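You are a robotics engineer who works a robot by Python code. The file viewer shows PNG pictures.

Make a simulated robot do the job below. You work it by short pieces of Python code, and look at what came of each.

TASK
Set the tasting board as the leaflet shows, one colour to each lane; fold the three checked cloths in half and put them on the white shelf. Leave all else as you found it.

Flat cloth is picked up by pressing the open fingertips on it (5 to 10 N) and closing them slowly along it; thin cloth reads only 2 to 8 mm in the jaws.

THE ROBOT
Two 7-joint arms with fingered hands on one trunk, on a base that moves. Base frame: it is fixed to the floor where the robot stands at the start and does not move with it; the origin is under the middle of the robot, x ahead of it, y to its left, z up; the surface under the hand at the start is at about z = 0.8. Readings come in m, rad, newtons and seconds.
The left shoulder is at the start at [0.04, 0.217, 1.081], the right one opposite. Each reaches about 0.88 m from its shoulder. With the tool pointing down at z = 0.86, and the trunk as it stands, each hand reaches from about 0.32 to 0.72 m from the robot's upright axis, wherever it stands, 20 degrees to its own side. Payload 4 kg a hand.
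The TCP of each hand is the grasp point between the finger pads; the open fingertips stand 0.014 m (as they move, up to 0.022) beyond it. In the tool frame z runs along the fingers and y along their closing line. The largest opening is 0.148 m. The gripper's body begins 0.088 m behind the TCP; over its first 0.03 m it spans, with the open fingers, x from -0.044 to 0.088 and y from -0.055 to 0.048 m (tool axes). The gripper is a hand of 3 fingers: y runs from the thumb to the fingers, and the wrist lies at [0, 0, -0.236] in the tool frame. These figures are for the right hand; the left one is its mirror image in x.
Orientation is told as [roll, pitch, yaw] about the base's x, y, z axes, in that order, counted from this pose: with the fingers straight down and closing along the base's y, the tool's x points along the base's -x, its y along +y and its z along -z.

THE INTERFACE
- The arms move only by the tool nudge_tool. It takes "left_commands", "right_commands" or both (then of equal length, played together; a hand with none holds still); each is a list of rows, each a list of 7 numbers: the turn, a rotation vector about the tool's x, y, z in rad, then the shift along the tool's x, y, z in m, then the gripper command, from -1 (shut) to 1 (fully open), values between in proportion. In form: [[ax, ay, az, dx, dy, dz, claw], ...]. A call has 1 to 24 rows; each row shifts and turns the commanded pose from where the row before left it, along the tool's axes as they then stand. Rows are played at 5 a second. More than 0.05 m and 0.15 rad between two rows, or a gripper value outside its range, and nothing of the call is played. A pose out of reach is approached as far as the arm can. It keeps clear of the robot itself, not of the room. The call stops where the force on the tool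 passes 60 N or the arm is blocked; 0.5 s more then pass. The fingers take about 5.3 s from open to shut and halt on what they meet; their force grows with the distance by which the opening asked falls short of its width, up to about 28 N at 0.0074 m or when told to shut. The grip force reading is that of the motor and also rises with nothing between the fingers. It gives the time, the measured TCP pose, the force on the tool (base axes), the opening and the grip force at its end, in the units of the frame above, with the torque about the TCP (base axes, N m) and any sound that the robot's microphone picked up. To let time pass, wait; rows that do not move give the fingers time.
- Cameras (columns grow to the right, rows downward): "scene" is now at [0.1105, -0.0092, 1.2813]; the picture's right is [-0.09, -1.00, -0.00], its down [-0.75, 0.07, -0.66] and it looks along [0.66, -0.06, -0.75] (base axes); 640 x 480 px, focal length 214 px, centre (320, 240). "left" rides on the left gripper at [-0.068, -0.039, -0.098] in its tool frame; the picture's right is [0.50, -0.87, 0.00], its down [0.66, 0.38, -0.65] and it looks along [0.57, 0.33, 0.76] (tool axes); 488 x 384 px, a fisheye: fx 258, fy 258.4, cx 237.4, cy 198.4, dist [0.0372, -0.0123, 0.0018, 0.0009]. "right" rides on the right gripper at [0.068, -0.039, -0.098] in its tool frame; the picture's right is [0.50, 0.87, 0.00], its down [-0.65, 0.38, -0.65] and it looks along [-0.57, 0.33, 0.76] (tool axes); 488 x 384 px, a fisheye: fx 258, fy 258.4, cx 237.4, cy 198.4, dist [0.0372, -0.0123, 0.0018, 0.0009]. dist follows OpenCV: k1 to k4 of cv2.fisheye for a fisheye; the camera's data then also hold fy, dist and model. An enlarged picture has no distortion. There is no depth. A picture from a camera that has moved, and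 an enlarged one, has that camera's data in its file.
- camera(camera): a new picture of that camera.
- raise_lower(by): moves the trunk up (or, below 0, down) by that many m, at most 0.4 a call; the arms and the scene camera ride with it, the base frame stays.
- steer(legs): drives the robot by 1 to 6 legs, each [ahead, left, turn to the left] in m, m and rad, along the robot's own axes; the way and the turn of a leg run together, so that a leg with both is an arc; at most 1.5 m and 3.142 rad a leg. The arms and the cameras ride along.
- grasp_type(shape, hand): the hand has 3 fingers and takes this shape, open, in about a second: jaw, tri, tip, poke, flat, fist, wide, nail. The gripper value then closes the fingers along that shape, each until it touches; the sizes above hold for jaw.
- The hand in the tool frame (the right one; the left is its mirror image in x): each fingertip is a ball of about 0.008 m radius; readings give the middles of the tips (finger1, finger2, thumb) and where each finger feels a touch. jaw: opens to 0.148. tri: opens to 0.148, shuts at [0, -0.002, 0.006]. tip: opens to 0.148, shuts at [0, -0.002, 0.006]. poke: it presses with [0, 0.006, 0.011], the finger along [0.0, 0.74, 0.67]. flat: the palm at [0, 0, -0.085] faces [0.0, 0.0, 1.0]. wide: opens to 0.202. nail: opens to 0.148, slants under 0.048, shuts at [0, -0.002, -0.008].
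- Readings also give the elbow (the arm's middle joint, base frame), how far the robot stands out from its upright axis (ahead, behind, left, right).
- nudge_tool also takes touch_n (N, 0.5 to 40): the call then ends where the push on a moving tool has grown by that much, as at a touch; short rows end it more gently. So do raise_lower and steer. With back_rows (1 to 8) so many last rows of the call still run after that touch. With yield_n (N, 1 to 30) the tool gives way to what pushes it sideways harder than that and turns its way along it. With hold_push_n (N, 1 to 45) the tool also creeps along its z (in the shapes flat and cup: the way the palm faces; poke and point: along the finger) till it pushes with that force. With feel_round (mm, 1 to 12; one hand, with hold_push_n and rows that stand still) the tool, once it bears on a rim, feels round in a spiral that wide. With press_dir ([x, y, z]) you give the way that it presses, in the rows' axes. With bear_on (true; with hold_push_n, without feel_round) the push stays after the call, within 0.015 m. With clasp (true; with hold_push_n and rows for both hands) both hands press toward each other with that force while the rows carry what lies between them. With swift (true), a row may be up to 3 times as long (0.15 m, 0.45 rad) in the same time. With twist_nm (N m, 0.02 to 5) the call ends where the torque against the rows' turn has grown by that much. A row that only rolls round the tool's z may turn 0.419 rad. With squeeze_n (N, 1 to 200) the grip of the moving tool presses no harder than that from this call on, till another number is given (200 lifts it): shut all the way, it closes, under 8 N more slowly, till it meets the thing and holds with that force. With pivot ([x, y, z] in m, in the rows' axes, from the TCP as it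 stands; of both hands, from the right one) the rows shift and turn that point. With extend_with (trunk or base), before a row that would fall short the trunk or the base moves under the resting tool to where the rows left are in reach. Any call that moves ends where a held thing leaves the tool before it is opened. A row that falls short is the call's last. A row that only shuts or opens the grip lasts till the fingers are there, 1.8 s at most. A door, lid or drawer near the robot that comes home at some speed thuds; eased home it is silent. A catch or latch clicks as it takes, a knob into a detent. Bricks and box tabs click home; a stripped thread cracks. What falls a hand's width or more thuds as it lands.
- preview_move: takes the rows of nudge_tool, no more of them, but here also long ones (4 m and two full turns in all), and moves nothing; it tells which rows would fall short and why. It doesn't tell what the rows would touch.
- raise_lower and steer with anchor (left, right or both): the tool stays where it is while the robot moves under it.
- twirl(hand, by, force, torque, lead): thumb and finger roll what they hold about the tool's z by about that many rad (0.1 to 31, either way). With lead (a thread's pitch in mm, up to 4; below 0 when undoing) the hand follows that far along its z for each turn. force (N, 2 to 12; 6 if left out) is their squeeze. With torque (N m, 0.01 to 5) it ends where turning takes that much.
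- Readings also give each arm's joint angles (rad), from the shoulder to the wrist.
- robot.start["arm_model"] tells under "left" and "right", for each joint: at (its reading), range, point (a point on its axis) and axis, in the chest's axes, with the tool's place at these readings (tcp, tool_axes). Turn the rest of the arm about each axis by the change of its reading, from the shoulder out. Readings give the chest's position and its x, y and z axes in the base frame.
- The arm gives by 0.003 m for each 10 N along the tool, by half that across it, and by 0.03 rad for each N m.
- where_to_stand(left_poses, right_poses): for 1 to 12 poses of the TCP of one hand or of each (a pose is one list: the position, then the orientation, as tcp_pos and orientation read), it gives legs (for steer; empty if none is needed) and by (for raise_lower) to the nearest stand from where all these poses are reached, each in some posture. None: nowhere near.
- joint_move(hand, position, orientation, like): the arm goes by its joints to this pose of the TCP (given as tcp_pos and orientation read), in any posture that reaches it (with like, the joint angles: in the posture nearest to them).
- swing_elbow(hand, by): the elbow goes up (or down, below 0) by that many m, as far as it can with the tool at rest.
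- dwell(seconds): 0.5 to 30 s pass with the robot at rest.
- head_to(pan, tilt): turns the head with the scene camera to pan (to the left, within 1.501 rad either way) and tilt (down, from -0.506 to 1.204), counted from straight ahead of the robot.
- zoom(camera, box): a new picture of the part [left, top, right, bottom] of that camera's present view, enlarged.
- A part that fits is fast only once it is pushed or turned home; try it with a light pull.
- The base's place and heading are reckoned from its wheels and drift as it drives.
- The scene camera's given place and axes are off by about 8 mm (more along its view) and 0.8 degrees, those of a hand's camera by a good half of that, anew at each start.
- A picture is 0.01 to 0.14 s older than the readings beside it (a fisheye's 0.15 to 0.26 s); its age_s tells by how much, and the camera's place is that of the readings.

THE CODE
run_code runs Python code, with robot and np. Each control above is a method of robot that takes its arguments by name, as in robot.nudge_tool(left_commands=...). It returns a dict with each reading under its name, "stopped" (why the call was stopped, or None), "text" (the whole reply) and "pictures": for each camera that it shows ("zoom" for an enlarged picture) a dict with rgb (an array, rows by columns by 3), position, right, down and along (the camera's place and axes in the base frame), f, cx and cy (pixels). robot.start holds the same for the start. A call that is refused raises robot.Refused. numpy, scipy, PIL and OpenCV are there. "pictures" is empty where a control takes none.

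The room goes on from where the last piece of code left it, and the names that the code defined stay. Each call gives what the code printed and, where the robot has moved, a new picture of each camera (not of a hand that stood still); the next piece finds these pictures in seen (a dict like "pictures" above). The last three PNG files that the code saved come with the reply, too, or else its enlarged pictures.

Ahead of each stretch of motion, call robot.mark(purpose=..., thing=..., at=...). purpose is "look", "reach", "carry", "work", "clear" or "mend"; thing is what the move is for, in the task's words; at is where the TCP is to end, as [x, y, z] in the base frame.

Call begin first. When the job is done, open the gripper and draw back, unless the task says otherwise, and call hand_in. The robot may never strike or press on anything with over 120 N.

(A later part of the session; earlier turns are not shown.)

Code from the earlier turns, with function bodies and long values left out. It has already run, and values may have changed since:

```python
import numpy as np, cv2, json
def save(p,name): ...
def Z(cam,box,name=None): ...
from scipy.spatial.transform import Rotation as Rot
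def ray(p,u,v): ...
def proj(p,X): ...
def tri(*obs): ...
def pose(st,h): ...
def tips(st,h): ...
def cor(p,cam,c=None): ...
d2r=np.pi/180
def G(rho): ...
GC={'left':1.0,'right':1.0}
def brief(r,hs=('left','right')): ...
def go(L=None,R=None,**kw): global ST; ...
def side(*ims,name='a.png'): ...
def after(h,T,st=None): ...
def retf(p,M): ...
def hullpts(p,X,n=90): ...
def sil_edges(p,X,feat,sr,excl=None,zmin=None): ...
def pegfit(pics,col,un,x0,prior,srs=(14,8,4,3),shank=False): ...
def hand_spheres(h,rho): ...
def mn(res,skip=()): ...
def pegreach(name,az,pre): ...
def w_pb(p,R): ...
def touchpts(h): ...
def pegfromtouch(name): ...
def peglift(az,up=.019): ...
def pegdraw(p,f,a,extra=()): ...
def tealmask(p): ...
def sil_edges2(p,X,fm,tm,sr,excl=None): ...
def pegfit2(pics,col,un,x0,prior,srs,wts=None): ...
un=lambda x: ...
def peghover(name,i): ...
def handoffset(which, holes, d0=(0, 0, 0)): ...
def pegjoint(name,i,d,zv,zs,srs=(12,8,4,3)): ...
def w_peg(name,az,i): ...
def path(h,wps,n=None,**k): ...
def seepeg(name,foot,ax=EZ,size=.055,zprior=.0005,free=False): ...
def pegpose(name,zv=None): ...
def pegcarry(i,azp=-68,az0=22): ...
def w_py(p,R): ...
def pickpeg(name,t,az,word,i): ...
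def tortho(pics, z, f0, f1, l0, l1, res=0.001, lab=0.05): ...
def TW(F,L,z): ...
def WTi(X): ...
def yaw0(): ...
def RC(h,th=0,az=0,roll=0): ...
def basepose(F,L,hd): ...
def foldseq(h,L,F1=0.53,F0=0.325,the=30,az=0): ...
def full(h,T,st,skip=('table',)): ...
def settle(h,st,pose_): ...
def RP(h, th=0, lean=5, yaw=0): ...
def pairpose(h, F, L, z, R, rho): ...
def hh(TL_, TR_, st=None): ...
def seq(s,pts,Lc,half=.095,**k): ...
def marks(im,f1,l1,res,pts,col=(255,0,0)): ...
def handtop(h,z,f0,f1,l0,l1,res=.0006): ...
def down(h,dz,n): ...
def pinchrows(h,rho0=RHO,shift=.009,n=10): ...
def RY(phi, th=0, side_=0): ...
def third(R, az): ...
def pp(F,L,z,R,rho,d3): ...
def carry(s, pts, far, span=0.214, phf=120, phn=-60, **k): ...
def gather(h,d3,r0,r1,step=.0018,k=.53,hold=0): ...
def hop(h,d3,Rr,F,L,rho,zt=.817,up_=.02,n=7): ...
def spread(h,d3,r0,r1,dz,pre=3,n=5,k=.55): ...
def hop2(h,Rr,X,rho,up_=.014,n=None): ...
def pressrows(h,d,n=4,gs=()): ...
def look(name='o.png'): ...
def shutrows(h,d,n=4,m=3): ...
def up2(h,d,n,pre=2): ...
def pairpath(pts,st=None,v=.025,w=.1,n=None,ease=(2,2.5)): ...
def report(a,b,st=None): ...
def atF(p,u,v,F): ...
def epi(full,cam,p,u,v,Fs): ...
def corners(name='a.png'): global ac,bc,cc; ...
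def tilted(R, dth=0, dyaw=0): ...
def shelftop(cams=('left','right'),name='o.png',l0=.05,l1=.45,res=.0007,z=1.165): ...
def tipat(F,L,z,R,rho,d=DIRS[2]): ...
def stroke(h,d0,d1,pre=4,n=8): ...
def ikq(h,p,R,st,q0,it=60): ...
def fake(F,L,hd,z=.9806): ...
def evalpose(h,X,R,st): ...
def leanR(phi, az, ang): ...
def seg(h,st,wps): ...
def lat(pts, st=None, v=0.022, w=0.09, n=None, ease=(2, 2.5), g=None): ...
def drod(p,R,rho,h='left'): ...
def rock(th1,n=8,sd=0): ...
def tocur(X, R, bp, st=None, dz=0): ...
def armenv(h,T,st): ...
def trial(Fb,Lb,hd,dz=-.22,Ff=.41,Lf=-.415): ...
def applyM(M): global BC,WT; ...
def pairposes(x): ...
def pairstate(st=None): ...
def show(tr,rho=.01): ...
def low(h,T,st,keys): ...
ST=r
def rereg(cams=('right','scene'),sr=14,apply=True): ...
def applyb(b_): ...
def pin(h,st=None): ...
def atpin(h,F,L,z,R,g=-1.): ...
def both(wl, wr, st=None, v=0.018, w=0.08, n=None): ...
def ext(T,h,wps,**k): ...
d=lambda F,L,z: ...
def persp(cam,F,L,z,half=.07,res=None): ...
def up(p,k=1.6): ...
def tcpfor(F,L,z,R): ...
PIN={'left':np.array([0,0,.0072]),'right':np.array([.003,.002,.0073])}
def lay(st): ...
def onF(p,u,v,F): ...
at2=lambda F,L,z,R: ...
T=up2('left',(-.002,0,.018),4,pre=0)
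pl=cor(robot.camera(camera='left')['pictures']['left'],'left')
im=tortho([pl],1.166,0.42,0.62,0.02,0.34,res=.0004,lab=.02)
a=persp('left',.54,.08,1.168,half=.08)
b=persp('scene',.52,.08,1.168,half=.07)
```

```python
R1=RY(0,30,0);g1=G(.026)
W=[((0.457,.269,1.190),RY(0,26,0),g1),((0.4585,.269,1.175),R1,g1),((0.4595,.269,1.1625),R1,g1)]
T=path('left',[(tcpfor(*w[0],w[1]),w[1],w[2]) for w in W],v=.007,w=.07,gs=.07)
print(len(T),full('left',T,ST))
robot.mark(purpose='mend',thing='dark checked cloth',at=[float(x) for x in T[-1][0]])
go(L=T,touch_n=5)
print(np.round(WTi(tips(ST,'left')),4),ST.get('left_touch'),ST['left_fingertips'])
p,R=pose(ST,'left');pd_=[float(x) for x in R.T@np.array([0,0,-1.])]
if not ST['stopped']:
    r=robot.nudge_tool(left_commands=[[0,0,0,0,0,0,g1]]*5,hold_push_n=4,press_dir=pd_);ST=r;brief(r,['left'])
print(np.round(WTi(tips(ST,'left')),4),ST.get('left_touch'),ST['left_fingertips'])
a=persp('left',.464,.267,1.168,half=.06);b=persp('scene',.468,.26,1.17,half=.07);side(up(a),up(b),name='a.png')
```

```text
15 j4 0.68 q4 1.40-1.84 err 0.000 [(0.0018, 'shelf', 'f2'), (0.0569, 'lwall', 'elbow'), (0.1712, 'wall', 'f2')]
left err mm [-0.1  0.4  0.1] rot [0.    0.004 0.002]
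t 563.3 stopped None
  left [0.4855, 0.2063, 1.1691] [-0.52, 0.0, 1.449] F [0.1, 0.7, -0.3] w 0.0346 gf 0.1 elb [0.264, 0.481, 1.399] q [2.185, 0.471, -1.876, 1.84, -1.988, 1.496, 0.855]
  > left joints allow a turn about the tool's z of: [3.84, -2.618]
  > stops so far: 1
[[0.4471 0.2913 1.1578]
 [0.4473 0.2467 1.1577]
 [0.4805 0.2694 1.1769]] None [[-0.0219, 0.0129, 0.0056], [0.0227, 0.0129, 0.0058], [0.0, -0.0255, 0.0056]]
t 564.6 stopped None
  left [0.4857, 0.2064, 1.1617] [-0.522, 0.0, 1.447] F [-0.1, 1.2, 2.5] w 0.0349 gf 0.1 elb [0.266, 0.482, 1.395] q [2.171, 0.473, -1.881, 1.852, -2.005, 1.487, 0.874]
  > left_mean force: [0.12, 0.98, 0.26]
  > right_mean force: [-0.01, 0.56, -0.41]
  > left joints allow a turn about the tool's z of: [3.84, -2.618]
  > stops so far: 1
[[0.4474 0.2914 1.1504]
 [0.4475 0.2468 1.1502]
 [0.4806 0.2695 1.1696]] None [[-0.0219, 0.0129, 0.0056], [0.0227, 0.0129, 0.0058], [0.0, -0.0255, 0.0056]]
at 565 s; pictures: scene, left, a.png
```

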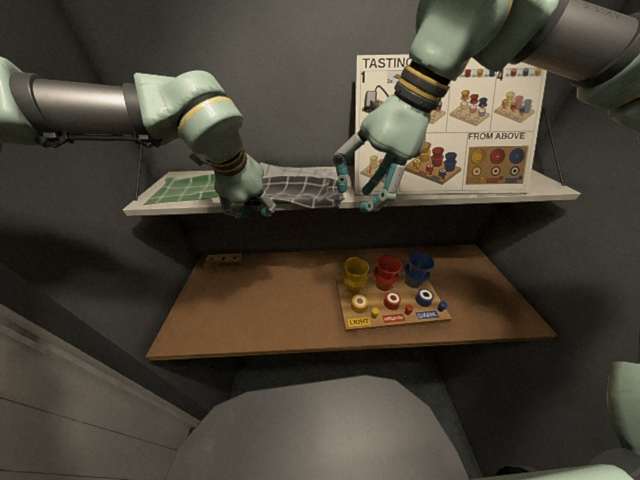

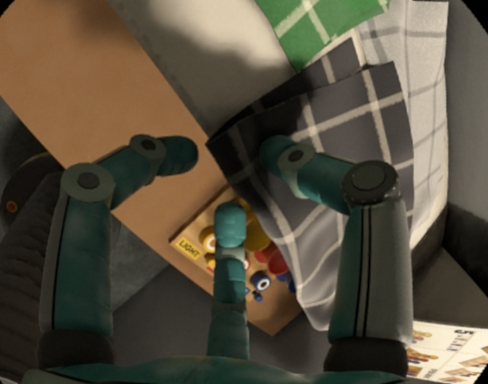

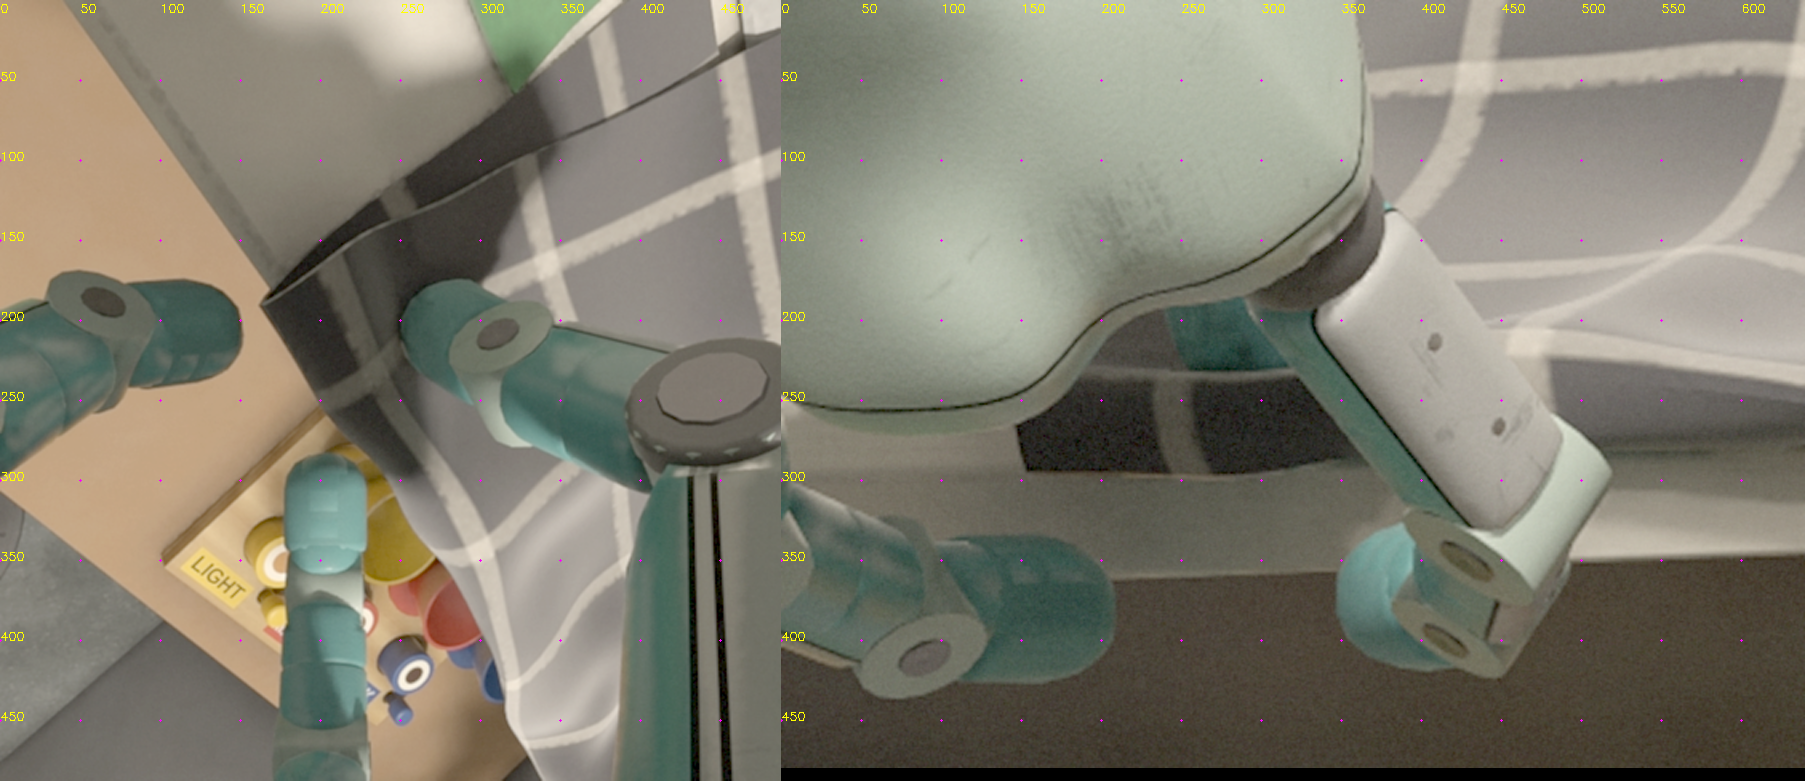

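```python
p,R=pose(ST,'left');dd=TW(-.0045,0,.0095)-TW(0,0,0)
rh=[.0235,.0215,.0195,.0175,.0155,.0135,.0108,.008]
T=[(p,R,g1)]+[(p+dd*(.0255-x)/.0175,R,G(x) if x>.013 else -1.0) for x in rh]+[(p+dd,R,-1.0)]*5
pd_=[float(x) for x in R.T@np.array([0,0,-1.])]
robot.mark(purpose='reach',thing='dark checked cloth',at=[float(x) for x in T[-1][0]])
go(L=T,hold_push_n=4,press_dir=pd_)
print(np.round(WTi(tips(ST,'left')),4),ST.get('left_touch'),ST['left_fingertips'])
a=persp('left',.456,.267,1.168,half=.05);b=persp('scene',.46,.25,1.17,half=.07);side(up(a),up(b),name='a.png')
```

```text
left err mm [ 0.4 -0.3 -5.7] rot [-0.001 -0.005  0.   ]
t 567.5 stopped None
  left [0.4816, 0.2067, 1.1655] [-0.527, 0.0, 1.447] F [1.4, 0.4, 5.7] w 0.0043 gf 9.2 elb [0.264, 0.484, 1.397] q [2.18, 0.478, -1.876, 1.866, -2.007, 1.492, 0.88]
  > left_mean force: [1.09, 0.77, 3.11]
  > right_mean force: [0.01, 0.56, -0.38]
  > left joints allow a turn about the tool's z of: [3.84, -2.618]
  > stops so far: 1
[[0.4548 0.274  1.1596]
 [0.4543 0.2631 1.1586]
 [0.4693 0.2698 1.17  ]] None [[-0.0047, 0.0003, 0.0067], [0.0062, 0.0012, 0.0073], [-0.0005, -0.0175, 0.005]]
at 568 s; pictures: scene, left, a.png
```

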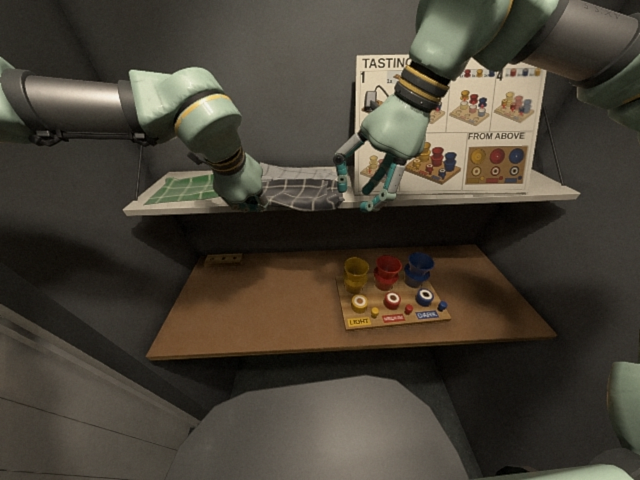

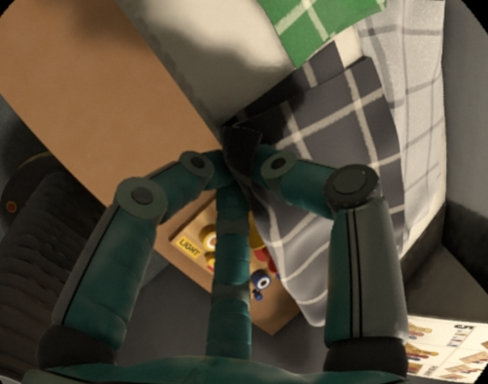

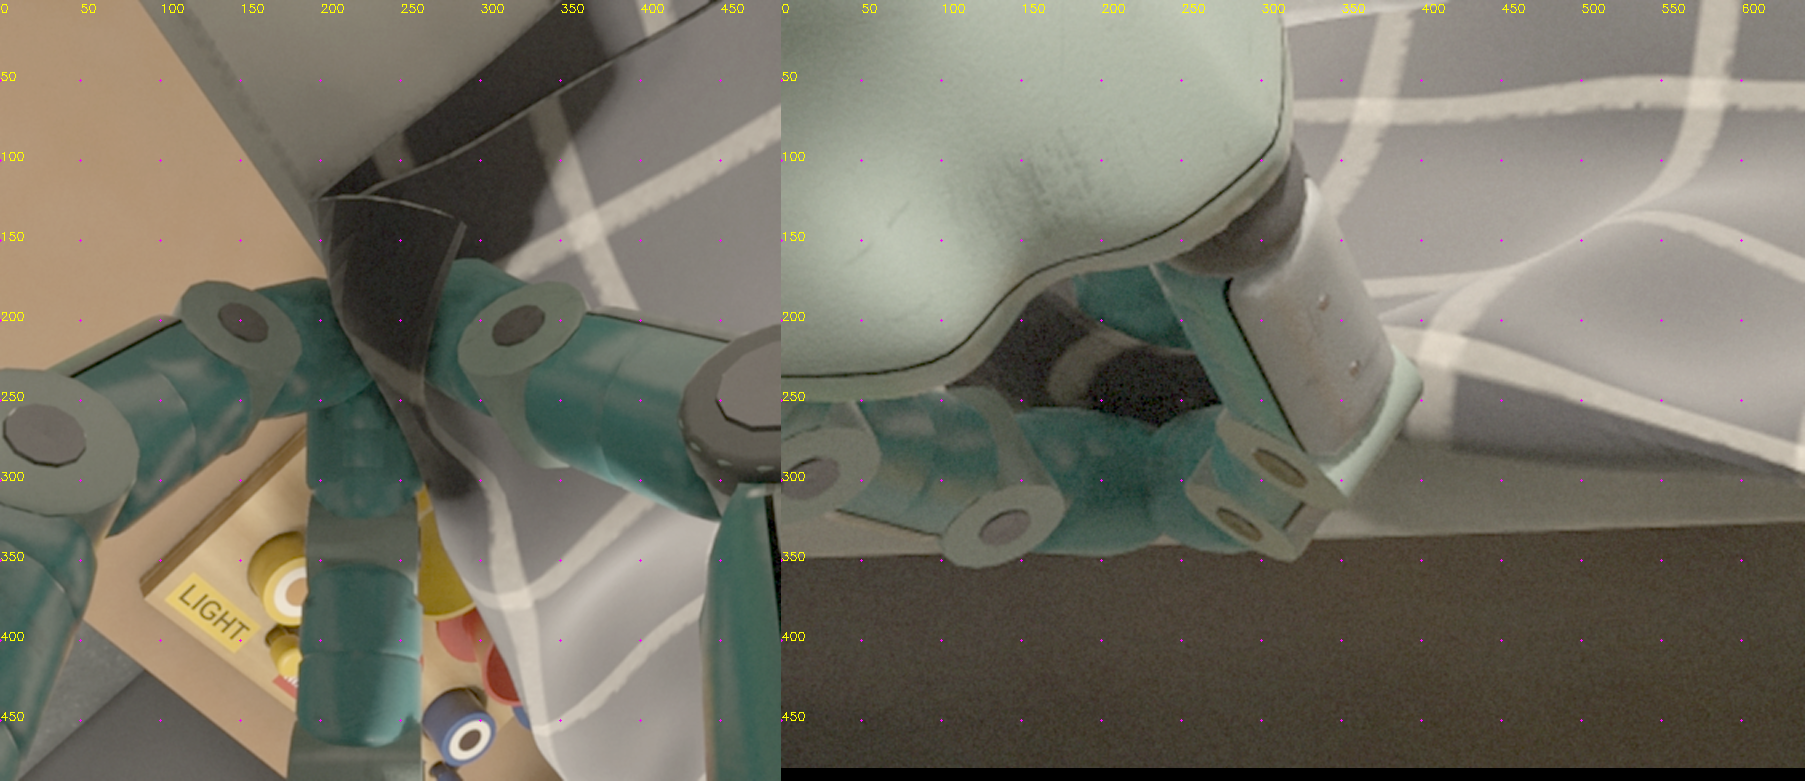

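```python
p,R=pose(ST,'left');v=lambda d:TW(*d)-TW(0,0,0)
T=[(p,R,-1.0)]+[(p+v(x),R,-1.0) for x in [(-.002,0,.0005),(-.004,0,.002),(-.006,0,.005),(-.008,0,.010),(-.010,0,.018),(-.012,0,.026),(-.013,0,.031)]]
robot.mark(purpose='carry',thing='dark checked cloth',at=[float(x) for x in T[-1][0]])
go(L=T)
print(np.round(WTi(tips(ST,'left')),4),ST.get('left_touch'),ST['left_fingertips'])
a=persp('left',.445,.267,1.19,half=.05);b=persp('scene',.46,.22,1.18,half=.12);side(up(a),up(b),name='a.png')
```

```text
left err mm [ 0.   0.5 -2.2] rot [0.001 0.007 0.002]
t 569.3 stopped None
  left [0.4687, 0.2088, 1.1943] [-0.52, 0.0, 1.449] F [0.4, 0.9, -0.6] w 0.0036 gf 9.2 elb [0.252, 0.486, 1.413] q [2.238, 0.483, -1.852, 1.861, -1.951, 1.543, 0.834]
  > left joints allow a turn about the tool's z of: [3.84, -2.793]
  > stops so far: 1
[[0.4416 0.2745 1.1883]
 [0.4412 0.2636 1.1874]
 [0.4541 0.2709 1.1971]] None [[-0.0047, 0.0003, 0.0067], [0.0062, 0.0012, 0.0073], [-0.0011, -0.0149, 0.0053]]
at 569 s; pictures: scene, left, a.png
```

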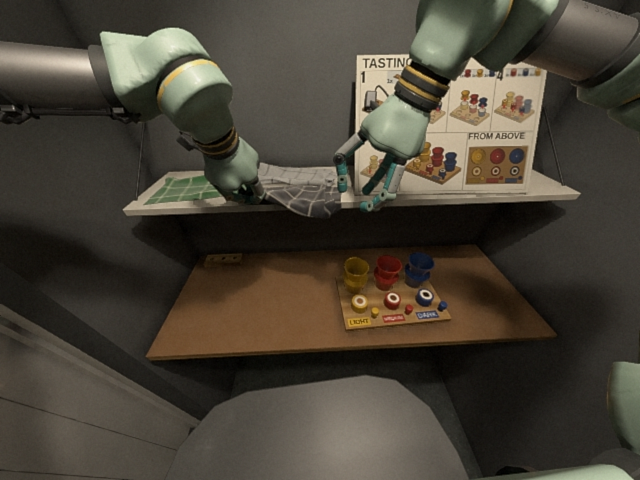

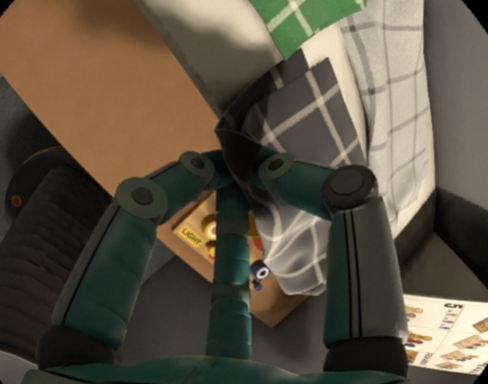

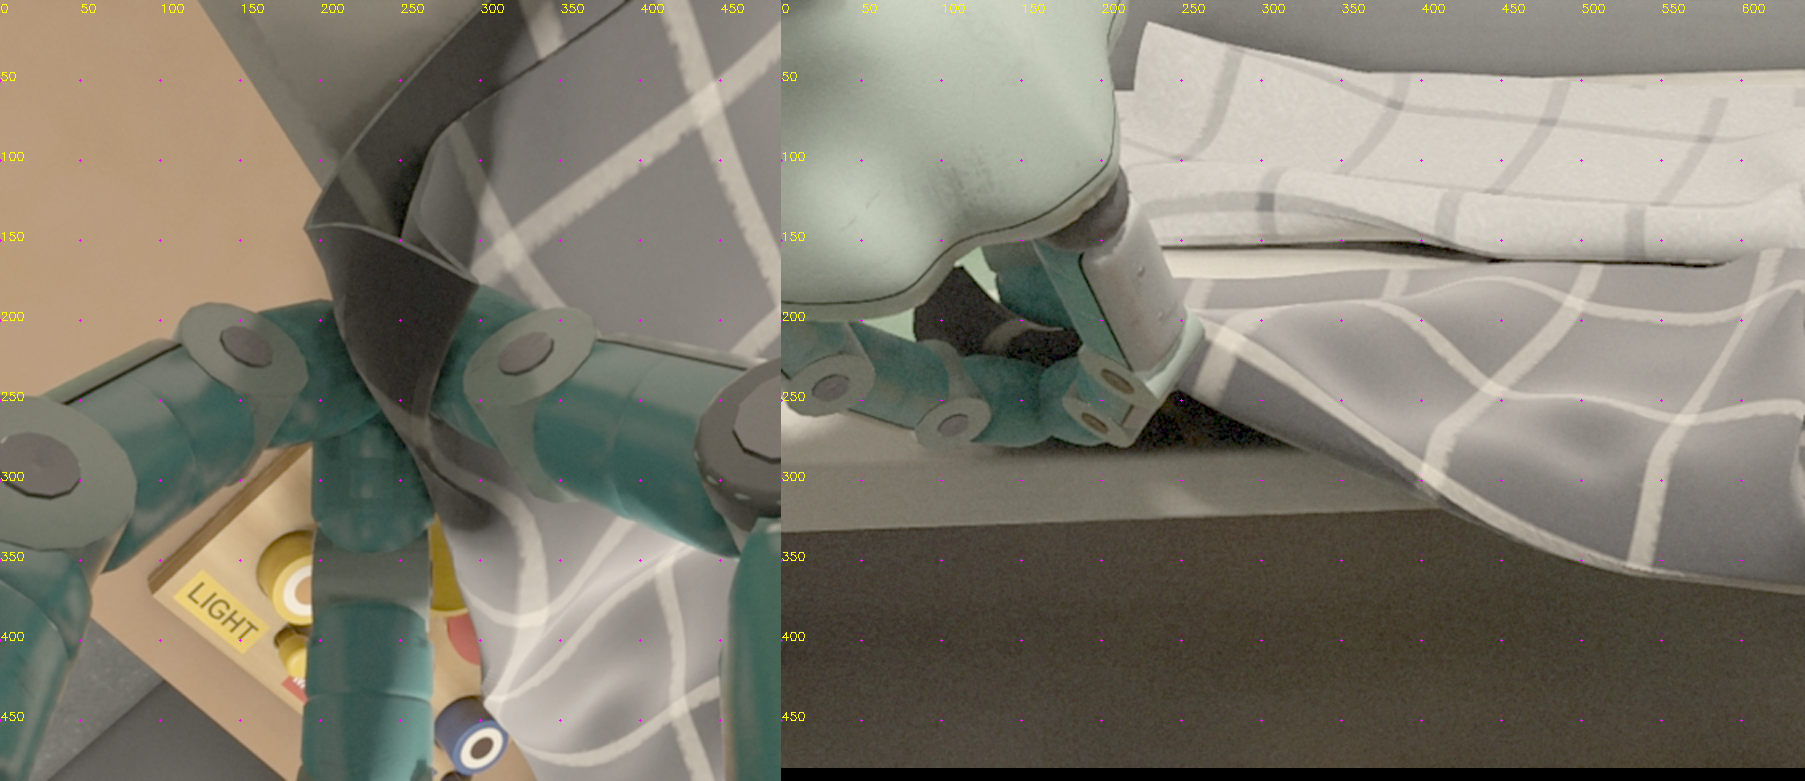

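```python
PIN['left']=np.array([0,-.006,.0063])
print(pin('left'),pin('right'))
loc=np.array(ST['right_fingertips'])
for phi in (0,30,60,90,120):
    R=RY(phi,0,0);print(phi,np.round([WTi(TW(0,0,0)+R@x) for x in loc],3).tolist())
Rr0=pose(ST,'right')[1];pr0=pin('right')
wl=[(0.435,.275,1.26,RY(0,28,-3)),(0.395,.283,1.315,RY(0,24,-6)),(0.34,.29,1.335,RY(0,20,-8))]
wr=[(0.355,.05,1.24,RY(75,10,24)),(0.34,.07,1.23,RY(70,10,38)),(0.33,.11,1.205,RY(65,10,52))]
a,b=both(wl,wr,v=.014,w=.08);report(a,b)
```

```text
[0.4469 0.2698 1.1918] [0.3633 0.0496 1.232 ]
0 [[-0.015, -0.026, -0.006], [-0.015, 0.025, -0.006], [0.029, 0.001, -0.006]]
30 [[-0.0, -0.03, -0.006], [-0.026, 0.014, -0.006], [0.025, 0.015, -0.006]]
60 [[0.015, -0.026, -0.006], [-0.029, -0.0, -0.006], [0.014, 0.026, -0.006]]
90 [[0.026, -0.015, -0.006], [-0.025, -0.015, -0.006], [-0.001, 0.029, -0.006]]
120 [[0.03, -0.0, -0.006], [-0.014, -0.026, -0.006], [-0.015, 0.025, -0.006]]
17 rows; L j1 0.45 q4 1.66-1.86 err 0.000 [(0.0268, 'shelf', 'f1'), (0.0629, 'lwall', 'elbow'), (0.2088, 'wall', 'f2')] 
   R j4 0.36 q4 1.87-2.16 err 0.000 [(0.0373, 'leaflet', 'cam'), (0.099, 'shelf', 'f0'), (0.1811, 'rwall', 'elbow')] 
   hands (0.123, 'f1', 'f2', 0) max step [0.014, 0.018, 0.012, 0.059]
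at 569 s; pictures: none, as the robot has not moved
```

```python
assert hh(a,b)[0]>.012
robot.mark(purpose='mend',thing='dark checked cloth',at=[float(x) for x in a[-1][0]])
go(L=a,R=b)
print(pin('left'),pin('right'))
q=persp('scene',.35,.24,1.21,half=.2);save(up(q,1.6),'a.png')
```

```text
left err mm [-1.1 -1.  -0.8] rot [ 0.004 -0.002  0.003]
right err mm [0.4 0.5 0.6] rot [-0.    -0.004  0.005]
t 573.3 stopped None
  left [0.3647, 0.2419, 1.338] [-0.354, 0.127, 1.402] F [0.5, 0.9, -0.3] w 0.0036 gf 8.6 elb [0.177, 0.525, 1.466] q [2.506, 0.593, -1.714, 1.717, -1.592, 1.876, 0.457]
  right [0.3381, 0.0607, 1.2121] [-0.909, -0.168, 2.756] F [0.7, 0.9, -0.9] w 0.0443 gf 0.0 elb [0.179, -0.36, 1.262] q [1.742, 0.915, -1.253, 2.155, -1.48, 1.127, -0.155]
  > left joints allow a turn about the tool's z of: [3.316, -2.443]
  > right joints allow a turn about the tool's z of: [3.142, -2.793]
  > stops so far: 1
[0.3391 0.289  1.3342] [0.3303 0.1106 1.2056]
at 575 s; pictures: scene, right, left, a.png
```

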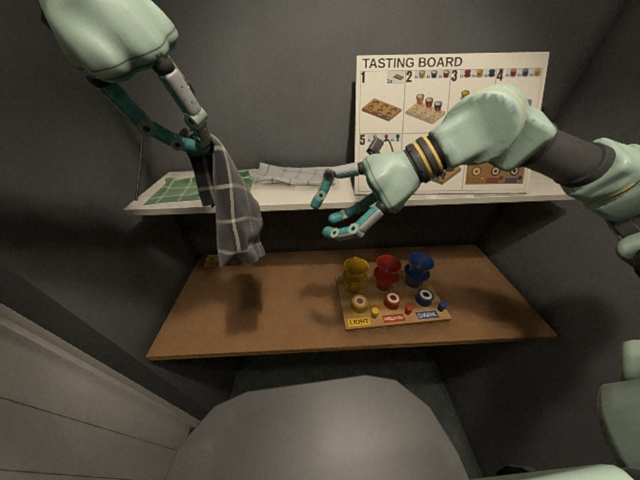

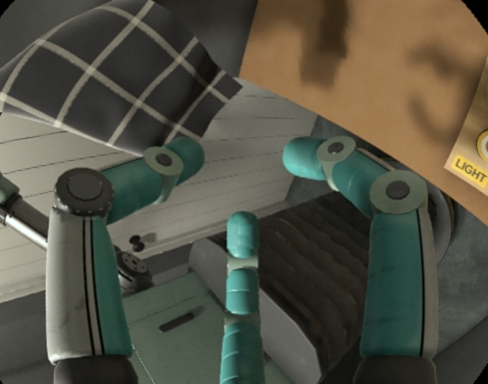

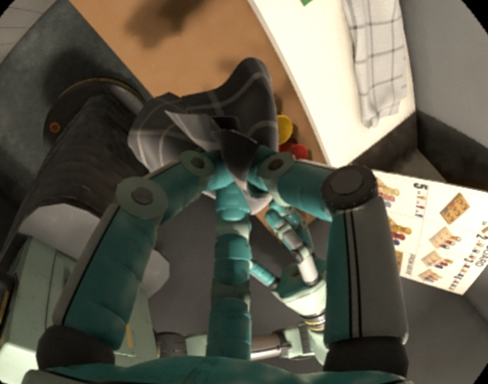

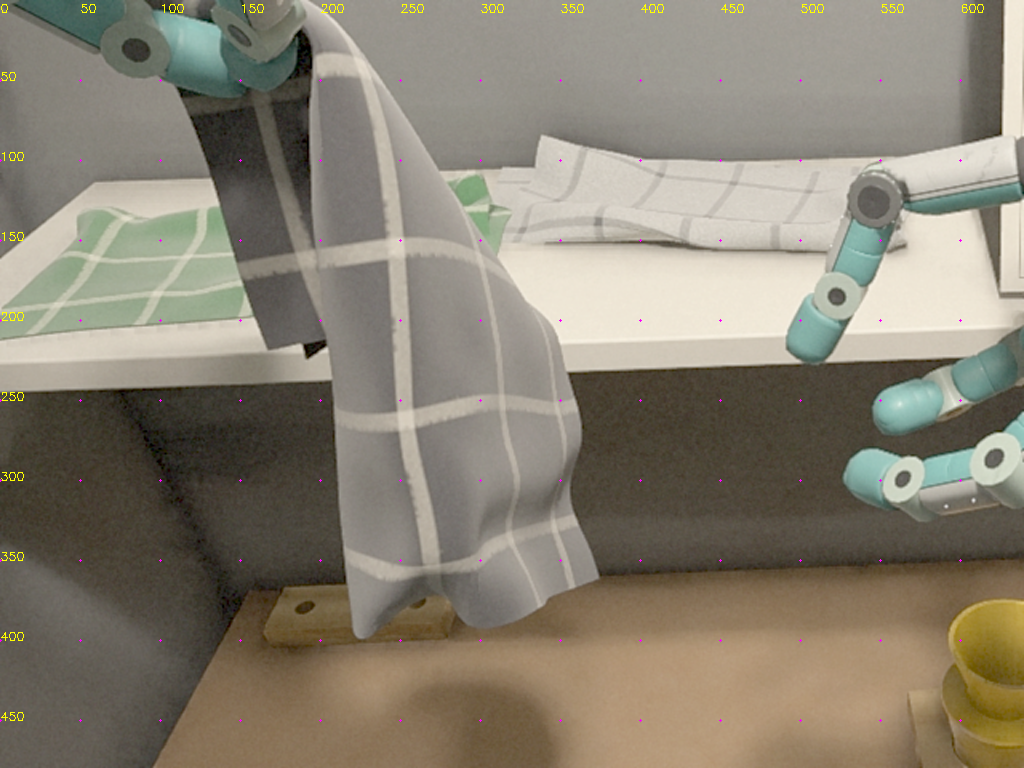

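```python
pS=persp('scene',.32,.25,1.16,half=.11)
pR=cor(Z('right',[60,0,270,210]),'right')
pLh=cor(Z('left',[110,40,310,240]),'left')
save(up(pS,1.6),'a.png');save(up(pR,1.8),'b.png');save(up(pLh,1.8),'c.png')
```

```text
at 577 s; pictures: a.png, b.png, c.png
```

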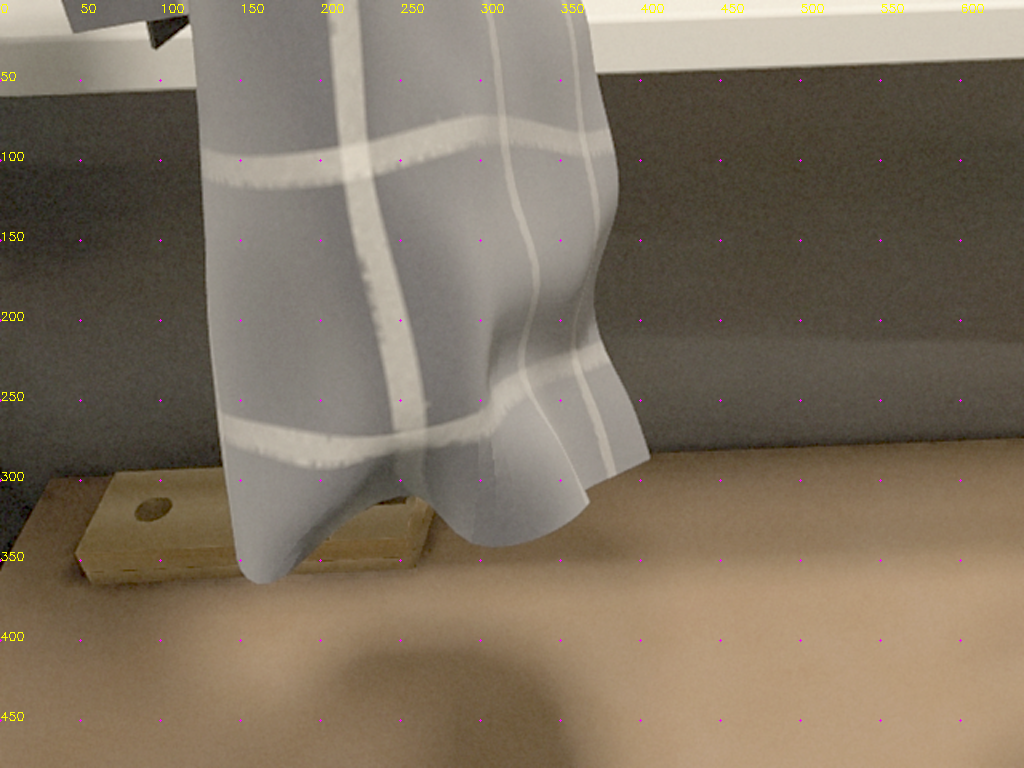

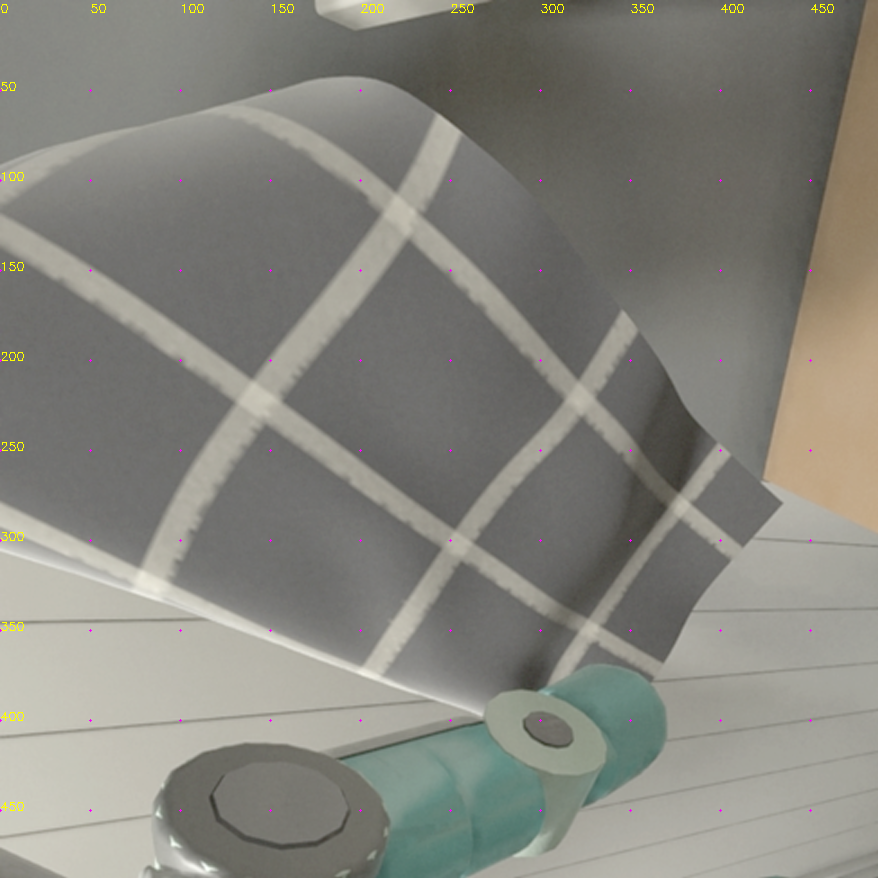

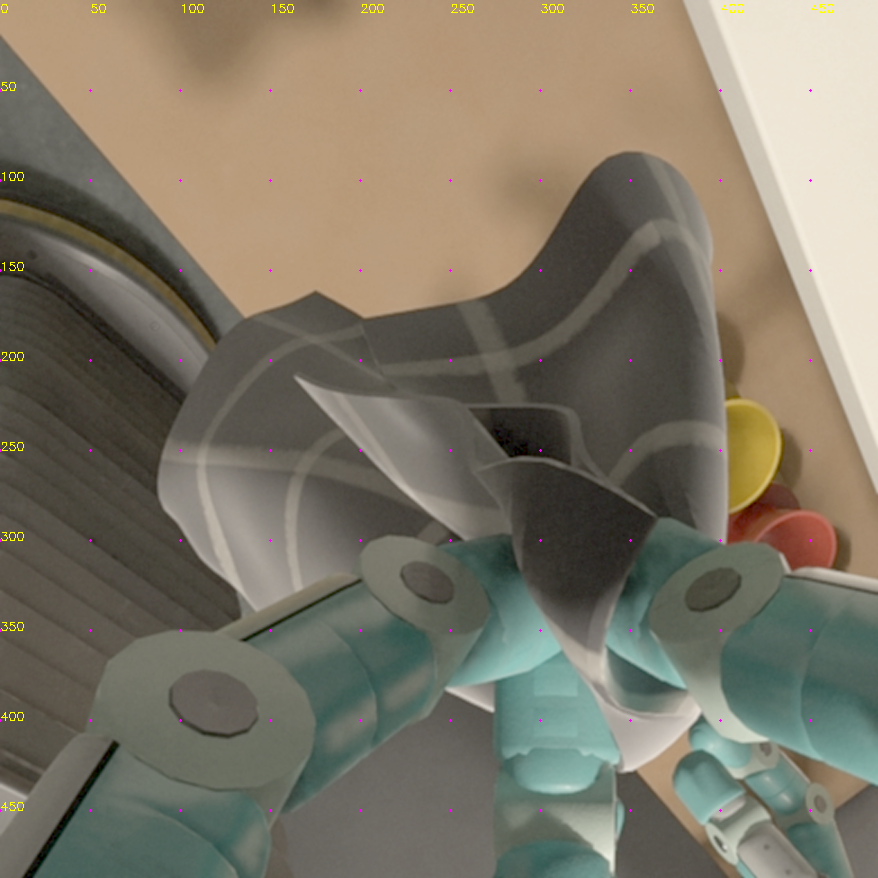

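```python
pts={'v075u075':((313,83),(254,303)),'v075u025':((328,235),(328,350)),'v075end':((365,311),(365,373)),'v025u075':((365,90),(322,222)),'v025u025':((360,225),(378,281)),'v025end':((384,297),(408,307)),'corner':((406,286),(434,279)),'v125u075':((222,101),(206,379))}
H={}
for k,(s_,r_) in pts.items():
    X,e=tri((pS,*s_),(pR,*r_));H[k]=WTi(X);print(k,H[k],e)
for k,s_ in {'v125u025':(255,273),'v125end':(257,312),'lobeL':(163,363),'lobeR':(308,340),'u025 left':(140,265),'u025 mid':(200,283),'u025 r':(295,267)}.items():
    print(k,[onF(pS,*s_,F).round(3).tolist() for F in (.28,.30,.32,.34)])
print(WTi(pS['position']),WTi(pR['position']),WTi(pLh['position']))
```

```text
v075u075 [0.3273 0.2414 1.2158] [0.0004, 0.0004]
v075u025 [0.3032 0.2404 1.1749] [0.0013, 0.0013]
v075end [0.2915 0.2312 1.1531] [0.0012, 0.0012]
v025u075 [0.3672 0.2378 1.1857] [0.0008, 0.0008]
v025u025 [0.3424 0.2429 1.1458] [0.0011, 0.0011]
v025end [0.3298 0.2372 1.1237] [0.0002, 0.0002]
corner [0.3482 0.234  1.1112] [0.0005, 0.0005]
v125u075 [0.2847 0.2514 1.2382] [0.0013, 0.0013]
v125u025 [[0.28, 0.256, 1.183], [0.3, 0.265, 1.165], [0.32, 0.274, 1.147], [0.34, 0.284, 1.129]]
v125end [[0.28, 0.26, 1.167], [0.3, 0.269, 1.148], [0.32, 0.278, 1.129], [0.34, 0.288, 1.11]]
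lobeL [[0.28, 0.293, 1.147], [0.3, 0.305, 1.126], [0.32, 0.317, 1.106], [0.34, 0.329, 1.085]]
lobeR [[0.28, 0.247, 1.154], [0.3, 0.256, 1.134], [0.32, 0.264, 1.114], [0.34, 0.273, 1.094]]
u025 left [[0.28, 0.288, 1.188], [0.3, 0.299, 1.17], [0.32, 0.311, 1.152], [0.34, 0.322, 1.135]]
u025 mid [[0.28, 0.273, 1.18], [0.3, 0.283, 1.161], [0.32, 0.294, 1.143], [0.34, 0.304, 1.125]]
u025 r [[0.28, 0.244, 1.184], [0.3, 0.253, 1.166], [0.32, 0.261, 1.149], [0.34, 0.269, 1.131]]
[0.0151 0.1355 1.4206] [0.39   0.0374 1.289 ] [0.3407 0.3668 1.4369]
at 577 s; pictures: none, as the robot has not moved
```

```python
def onZ(p,u,v,z):
    o,dd=ray(p,u,v);A=WTi(o);B=WTi(o+dd)-A;return A+B*(z-A[2])/B[2]
for k,(uv,zs) in {'v175u025':((113,255),(1.175,1.16,1.145)),'v175end':((92,250),(1.153,1.135,1.12)),'v225u025':((175,188),(1.146,1.13)),'v225end':((140,177),(1.124,1.11)),'corner':((175,163),(1.111,1.10)),'v175u075':((165,257),(1.216,1.20)),'lobeL':((90,280),(1.153,1.135,1.12))}.items():
    print(k,[onZ(pLh,*uv,z).round(3).tolist() for z in zs])
X,e=tri((pS,163,363),(pLh,90,282));print('lobeL',WTi(X),e)
X,e=tri((pS,140,265),(pLh,116,290));print('u025 left',WTi(X),e)
X,e=tri((pS,200,283),(pLh,138,338));print('u025 mid',WTi(X),e)
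print(np.round(tips(ST,'left'),3),np.round(WTi(tips(ST,'left')),3))
```

```text
v175u025 [[0.284, 0.288, 1.175], [0.281, 0.284, 1.16], [0.278, 0.279, 1.145]]
v175end [[0.274, 0.29, 1.153], [0.27, 0.285, 1.135], [0.266, 0.281, 1.12]]
v225u025 [[0.327, 0.285, 1.146], [0.326, 0.281, 1.13]]
v225end [[0.315, 0.295, 1.124], [0.314, 0.292, 1.11]]
corner [[0.334, 0.286, 1.111], [0.334, 0.283, 1.1]]
v175u075 [[0.308, 0.286, 1.216], [0.306, 0.281, 1.2]]
lobeL [[0.261, 0.279, 1.153], [0.256, 0.274, 1.135], [0.252, 0.269, 1.12]]
lobeL [0.2635 0.2826 1.1646] [0.0006, 0.0006]
u025 left [0.2759 0.2826 1.1927] [0.0023, 0.0023]
u025 mid [0.2654 0.2606 1.196 ] [0.0043, 0.0043]
[[0.367 0.245 1.331]
 [0.365 0.235 1.332]
 [0.38  0.24  1.338]] [[0.334 0.294 1.331]
 [0.332 0.283 1.332]
 [0.347 0.29  1.338]]
at 577 s; pictures: none, as the robot has not moved
```

```python
Rz=lambda a:Rot.from_euler('z',a*d2r).as_matrix()
Rl0=pose(ST,'left')[1];P0=pin('left')
def yawpt(X,a,P1=None):
    P1=P0 if P1 is None else np.array(P1);x=np.array(X)-P0;c,s=np.cos(a*d2r),np.sin(a*d2r);return P1+np.array([c*x[0]-s*x[1],s*x[0]+c*x[1],x[2]])
def setg(T,g0,g1,i0=0,i1=None):
    n=len(T)-1;i1=i1 or n;return [T[0]]+[(p,R,g0+(g1-g0)*float(np.clip((i+1-i0)/(i1-i0),0,1))) for i,(p,R,g) in enumerate(T[1:])]
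PIN['right']=np.array([0,0,.0065])
for ya,phi in ((60,120),(45,120),(60,60),(60,0)):
    P1=(0.345,.295,1.335);N=yawpt((.265,.249,1.197),ya,P1);Rc=Rz(20+ya-90)@RY(phi,0,58)
    zt=WTi(TW(0,0,0)+Rc[:,2]);C=N-zt*.045
    a,b=both([(*P1,Rz(ya)@Rl0)],[(*C,Rc)],v=.014,w=.085);b=setg(b,GC['right'],G(.05))
    print(ya,phi,N.round(3),C.round(3));report(a,b)
    sl=after('left',a);sl=after('right',b,sl)
    a2,b2=both([(*P1,Rz(ya)@Rl0)],[(*(N+zt*.025),Rc)],st=sl);b2=[(p,R,G(.05)) for p,R,g in b2];report(a2,b2,sl)
```

```text
60 120 [0.343 0.211 1.198] [0.336 0.173 1.222]
15 rows; L j1 0.37 q4 1.57-1.71 err 0.000 [(0.1106, 'lwall', 'elbow'), (0.1925, 'shelf', 'f1'), (0.238, 'leaflet', 'f1')] 
   R j4 0.35 q4 2.15-2.16 err 0.000 [(0.0581, 'leaflet', 'cam'), (0.0971, 'shelf', 'f0'), (0.1825, 'rwall', 'elbow')] 
   hands (0.091, 'f1', 'f2', 15) max step [0.001, 0.082, 0.005, 0.056]
6 rows; L j1 0.37 q4 1.57-1.57 err 0.000 [(0.1557, 'lwall', 'elbow'), (0.1925, 'shelf', 'f1'), (0.238, 'leaflet', 'f1')] 
   R j4 0.36 q4 2.12-2.15 err 0.000 [(0.0723, 'shelf', 'f0'), (0.1127, 'leaflet', 'wrist'), (0.2217, 'rwall', 'elbow')] 
   hands (0.068, 'f1', 'cam', 6) max step [0.0, 0.0, 0.018, 0.0]
45 120 [0.321 0.214 1.198] [0.305 0.18  1.222]
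12 rows; L j1 0.38 q4 1.64-1.71 err 0.000 [(0.1106, 'lwall', 'elbow'), (0.1959, 'shelf', 'f1'), (0.246, 'leaflet', 'f1')] 
   R j4 0.10 q4 2.15-2.41 err 0.000 [(0.0581, 'leaflet', 'cam'), (0.1002, 'shelf', 'f0'), (0.1825, 'rwall', 'elbow')] 
   hands (0.09, 'f1', 'f2', 9) max step [0.001, 0.08, 0.008, 0.063]
6 rows; L j1 0.38 q4 1.64-1.64 err 0.000 [(0.1417, 'lwall', 'elbow'), (0.1959, 'shelf', 'f1'), (0.246, 'leaflet', 'f1')] 
   R j4 0.10 q4 2.32-2.41 err 0.000 [(0.0951, 'shelf', 'f0'), (0.1132, 'leaflet', 'elbow'), (0.233, 'rwall', 'elbow')] 
   hands (0.068, 'f1', 'cam', 6) max step [0.0, 0.0, 0.018, 0.0]
60 60 [0.343 0.211 1.198] [0.336 0.173 1.222]
15 rows; L j1 0.37 q4 1.57-1.71 err 0.000 [(0.1106, 'lwall', 'elbow'), (0.1925, 'shelf', 'f1'), (0.238, 'leaflet', 'f1')] 
   R j4 0.36 q4 2.15-2.15 err 0.000 [(0.0579, 'leaflet', 'cam'), (0.1002, 'shelf', 'f0'), (0.1825, 'rwall', 'elbow')] 
   hands (0.09, 'f1', 'f2', 15) max step [0.001, 0.082, 0.005, 0.027]
6 rows; L j1 0.37 q4 1.57-1.57 err 0.000 [(0.1557, 'lwall', 'elbow'), (0.1925, 'shelf', 'f1'), (0.238, 'leaflet', 'f1')] 
   R j4 0.36 q4 2.12-2.15 err 0.000 [(0.0687, 'leaflet', 'cam'), (0.0756, 'shelf', 'cam'), (0.2212, 'rwall', 'elbow')] 
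   hands (0.076, 'f1', 'f2', 4) max step [0.0, 0.0, 0.018, 0.0]
60 0 [0.343 0.211 1.198] [0.336 0.173 1.222]
19 rows; L j1 0.37 q4 1.57-1.71 err 0.000 [(0.1106, 'lwall', 'elbow'), (0.1925, 'shelf', 'f1'), (0.238, 'leaflet', 'f1')] 
   R j4 0.36 q4 2.14-2.15 err 0.000 [(0.0535, 'leaflet', 'cam'), (0.0884, 'shelf', 'cam'), (0.1825, 'rwall', 'elbow')] 
   hands (0.088, 'f1', 'f1', 19) max step [0.001, 0.062, 0.004, 0.082]
6 rows; L j1 0.37 q4 1.57-1.57 err 0.000 [(0.1557, 'lwall', 'elbow'), (0.1925, 'shelf', 'f1'), (0.238, 'leaflet', 'f1')] 
   R j4 0.36 q4 2.12-2.15 err 0.000 [(0.0723, 'shelf', 'f2'), (0.1033, 'leaflet', 'cam'), (0.2203, 'rwall', 'elbow')] 
   hands (0.077, 'f1', 'f1', 5) max step [0.0, 0.0, 0.018, 0.0]
at 577 s; pictures: none, as the robot has not moved
```

```python
ya=62;P1=(0.345,.295,1.335);N=yawpt((.265,.249,1.197),ya,P1);Rc=Rz(20+ya-90)@RY(120,0,58)
zt=WTi(TW(0,0,0)+Rc[:,2]);C=N-zt*.045
a,b=both([(*P1,Rz(ya)@Rl0)],[(*C,Rc)],v=.014,w=.075);b=setg(b,GC['right'],G(.05));report(a,b)
sl=after('right',b,after('left',a))
g0=dict(GC);GC['right']=-1.0
RL=RY(0,30,-6);RR=RY(120,30,-11)
ws=[(0.36,1.315),(0.603,1.298),(0.575,1.272),(0.535,1.238),(0.497,1.207),(0.483,1.187)]
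a2,b2=both([(F,.268,z,RL) for F,z in ws],[(F,.077,z,RR) for F,z in ws],st=sl);report(a2,b2,sl)
GC.update(g0)
assert hh(a,b)[0]>.012
robot.mark(purpose='reach',thing='dark checked cloth',at=[float(x) for x in b[-1][0]])
go(L=a,R=b)
print(pin('left'),pin('right'),np.round(WTi(tips(ST,'right')),3))
```

```text
17 rows; L j1 0.37 q4 1.56-1.72 err 0.000 [(0.1106, 'lwall', 'elbow'), (0.1921, 'shelf', 'f1'), (0.2373, 'leaflet', 'f1')] 
   R j4 0.36 q4 2.11-2.15 err 0.000 [(0.0581, 'leaflet', 'cam'), (0.0947, 'shelf', 'f0'), (0.1825, 'rwall', 'elbow')] 
   hands (0.091, 'f1', 'f2', 17) max step [0.001, 0.073, 0.004, 0.05]
41 rows; L j1 0.37 q4 0.76-1.87 err 0.000 [(0.0057, 'shelf', 'f0'), (0.0496, 'lwall', 'elbow'), (0.0543, 'wall', 'f2')] 
   R j1 0.39 q4 0.66-2.11 err 0.000 [(0.0076, 'shelf', 'f2'), (0.0124, 'leaflet', 'f1'), (0.0459, 'wall', 'f0')] 
   hands (0.066, 'wrist', 'wrist', 17) max step [0.026, 0.068, 0.026, 0.08]
left err mm [ 0.2 -0.3  0. ] rot [ 0.002 -0.004 -0.002]
right err mm [-0.  -0.9 -0.1] rot [ 0.003 -0.    -0.006]
t 580.8 stopped None
  left [0.374, 0.2392, 1.3388] [-0.358, 0.129, 2.482] F [0.1, 0.5, -0.5] w 0.0036 gf 9.0 elb [0.168, 0.437, 1.512] q [2.609, 0.328, -1.92, 1.573, -1.719, 2.115, 1.323]
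  right [0.3577, 0.1187, 1.225] [-0.949, 0.438, -3.115] F [1.2, 0.6, -1.4] w 0.0828 gf 0.1 elb [0.219, -0.324, 1.259] q [1.707, 0.77, -1.237, 2.122, -1.597, 1.007, -0.71]
  > left joints allow a turn about the tool's z of: [4.189, -1.745]
  > right joints allow a turn about the tool's z of: [3.665, -2.269]
  > stops so far: 1
[0.3453 0.2948 1.335 ] [0.3403 0.1721 1.2216] [[0.39  0.164 1.222]
 [0.314 0.152 1.185]
 [0.319 0.198 1.258]]
at 581 s; pictures: scene, right, left
```

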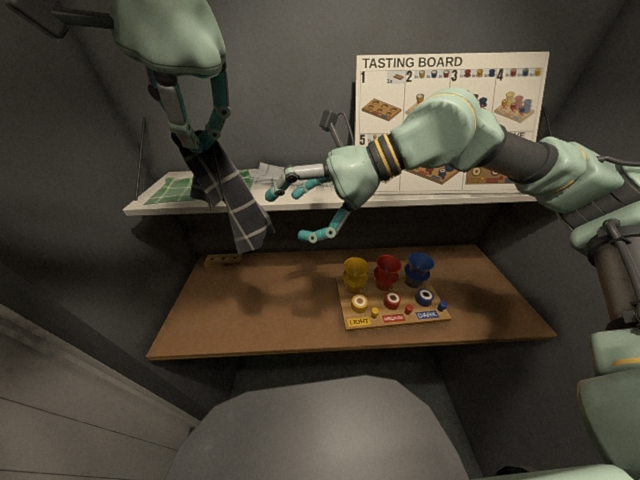

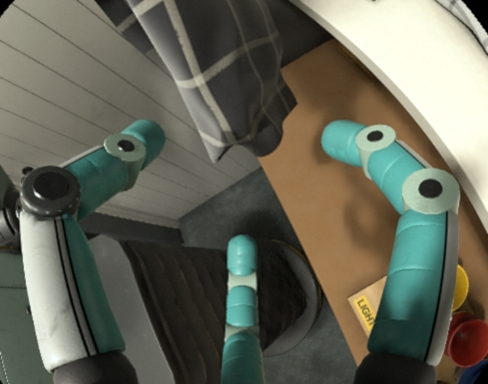

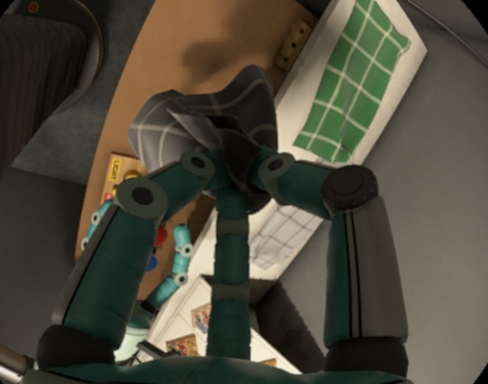

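```python
import time;time.sleep(2)
pS=persp('scene',.34,.23,1.19,half=.1)
pR=cor(Z('right',[140,10,320,190]),'right')
save(up(pS,1.6),'a.png');save(up(pR,1.8),'b.png')
for k in H:
    X=TW(*yawpt(H[k],ya,P1));print(k,yawpt(H[k],ya,P1).round(3),proj(pR,X).round(0),proj(pS,X).round(0))
X=TW(*N);print('N',N,proj(pR,X).round(0),proj(pS,X).round(0))
```

```text
v075u075 [0.382 0.262 1.217] [283. 137.] [221.  96.]
v075u025 [0.371 0.241 1.176] [332. 293.] [311. 221.]
v075end [0.374 0.226 1.154] [375. 350.] [368. 268.]
v025u075 [0.403 0.296 1.186] [332. 107.] [156. 146.]
v025u025 [0.387 0.276 1.147] [352. 247.] [231. 267.]
v025end [0.386 0.263 1.125] [379. 302.] [284. 316.]
corner [0.398 0.277 1.112] [393. 279.] [257. 324.]
v125u075 [0.353 0.229 1.239] [198. 226.] [297.  74.]
N [0.3455 0.2108 1.1978] [276. 374.] [382. 206.]
at 581 s; pictures: a.png, b.png
```

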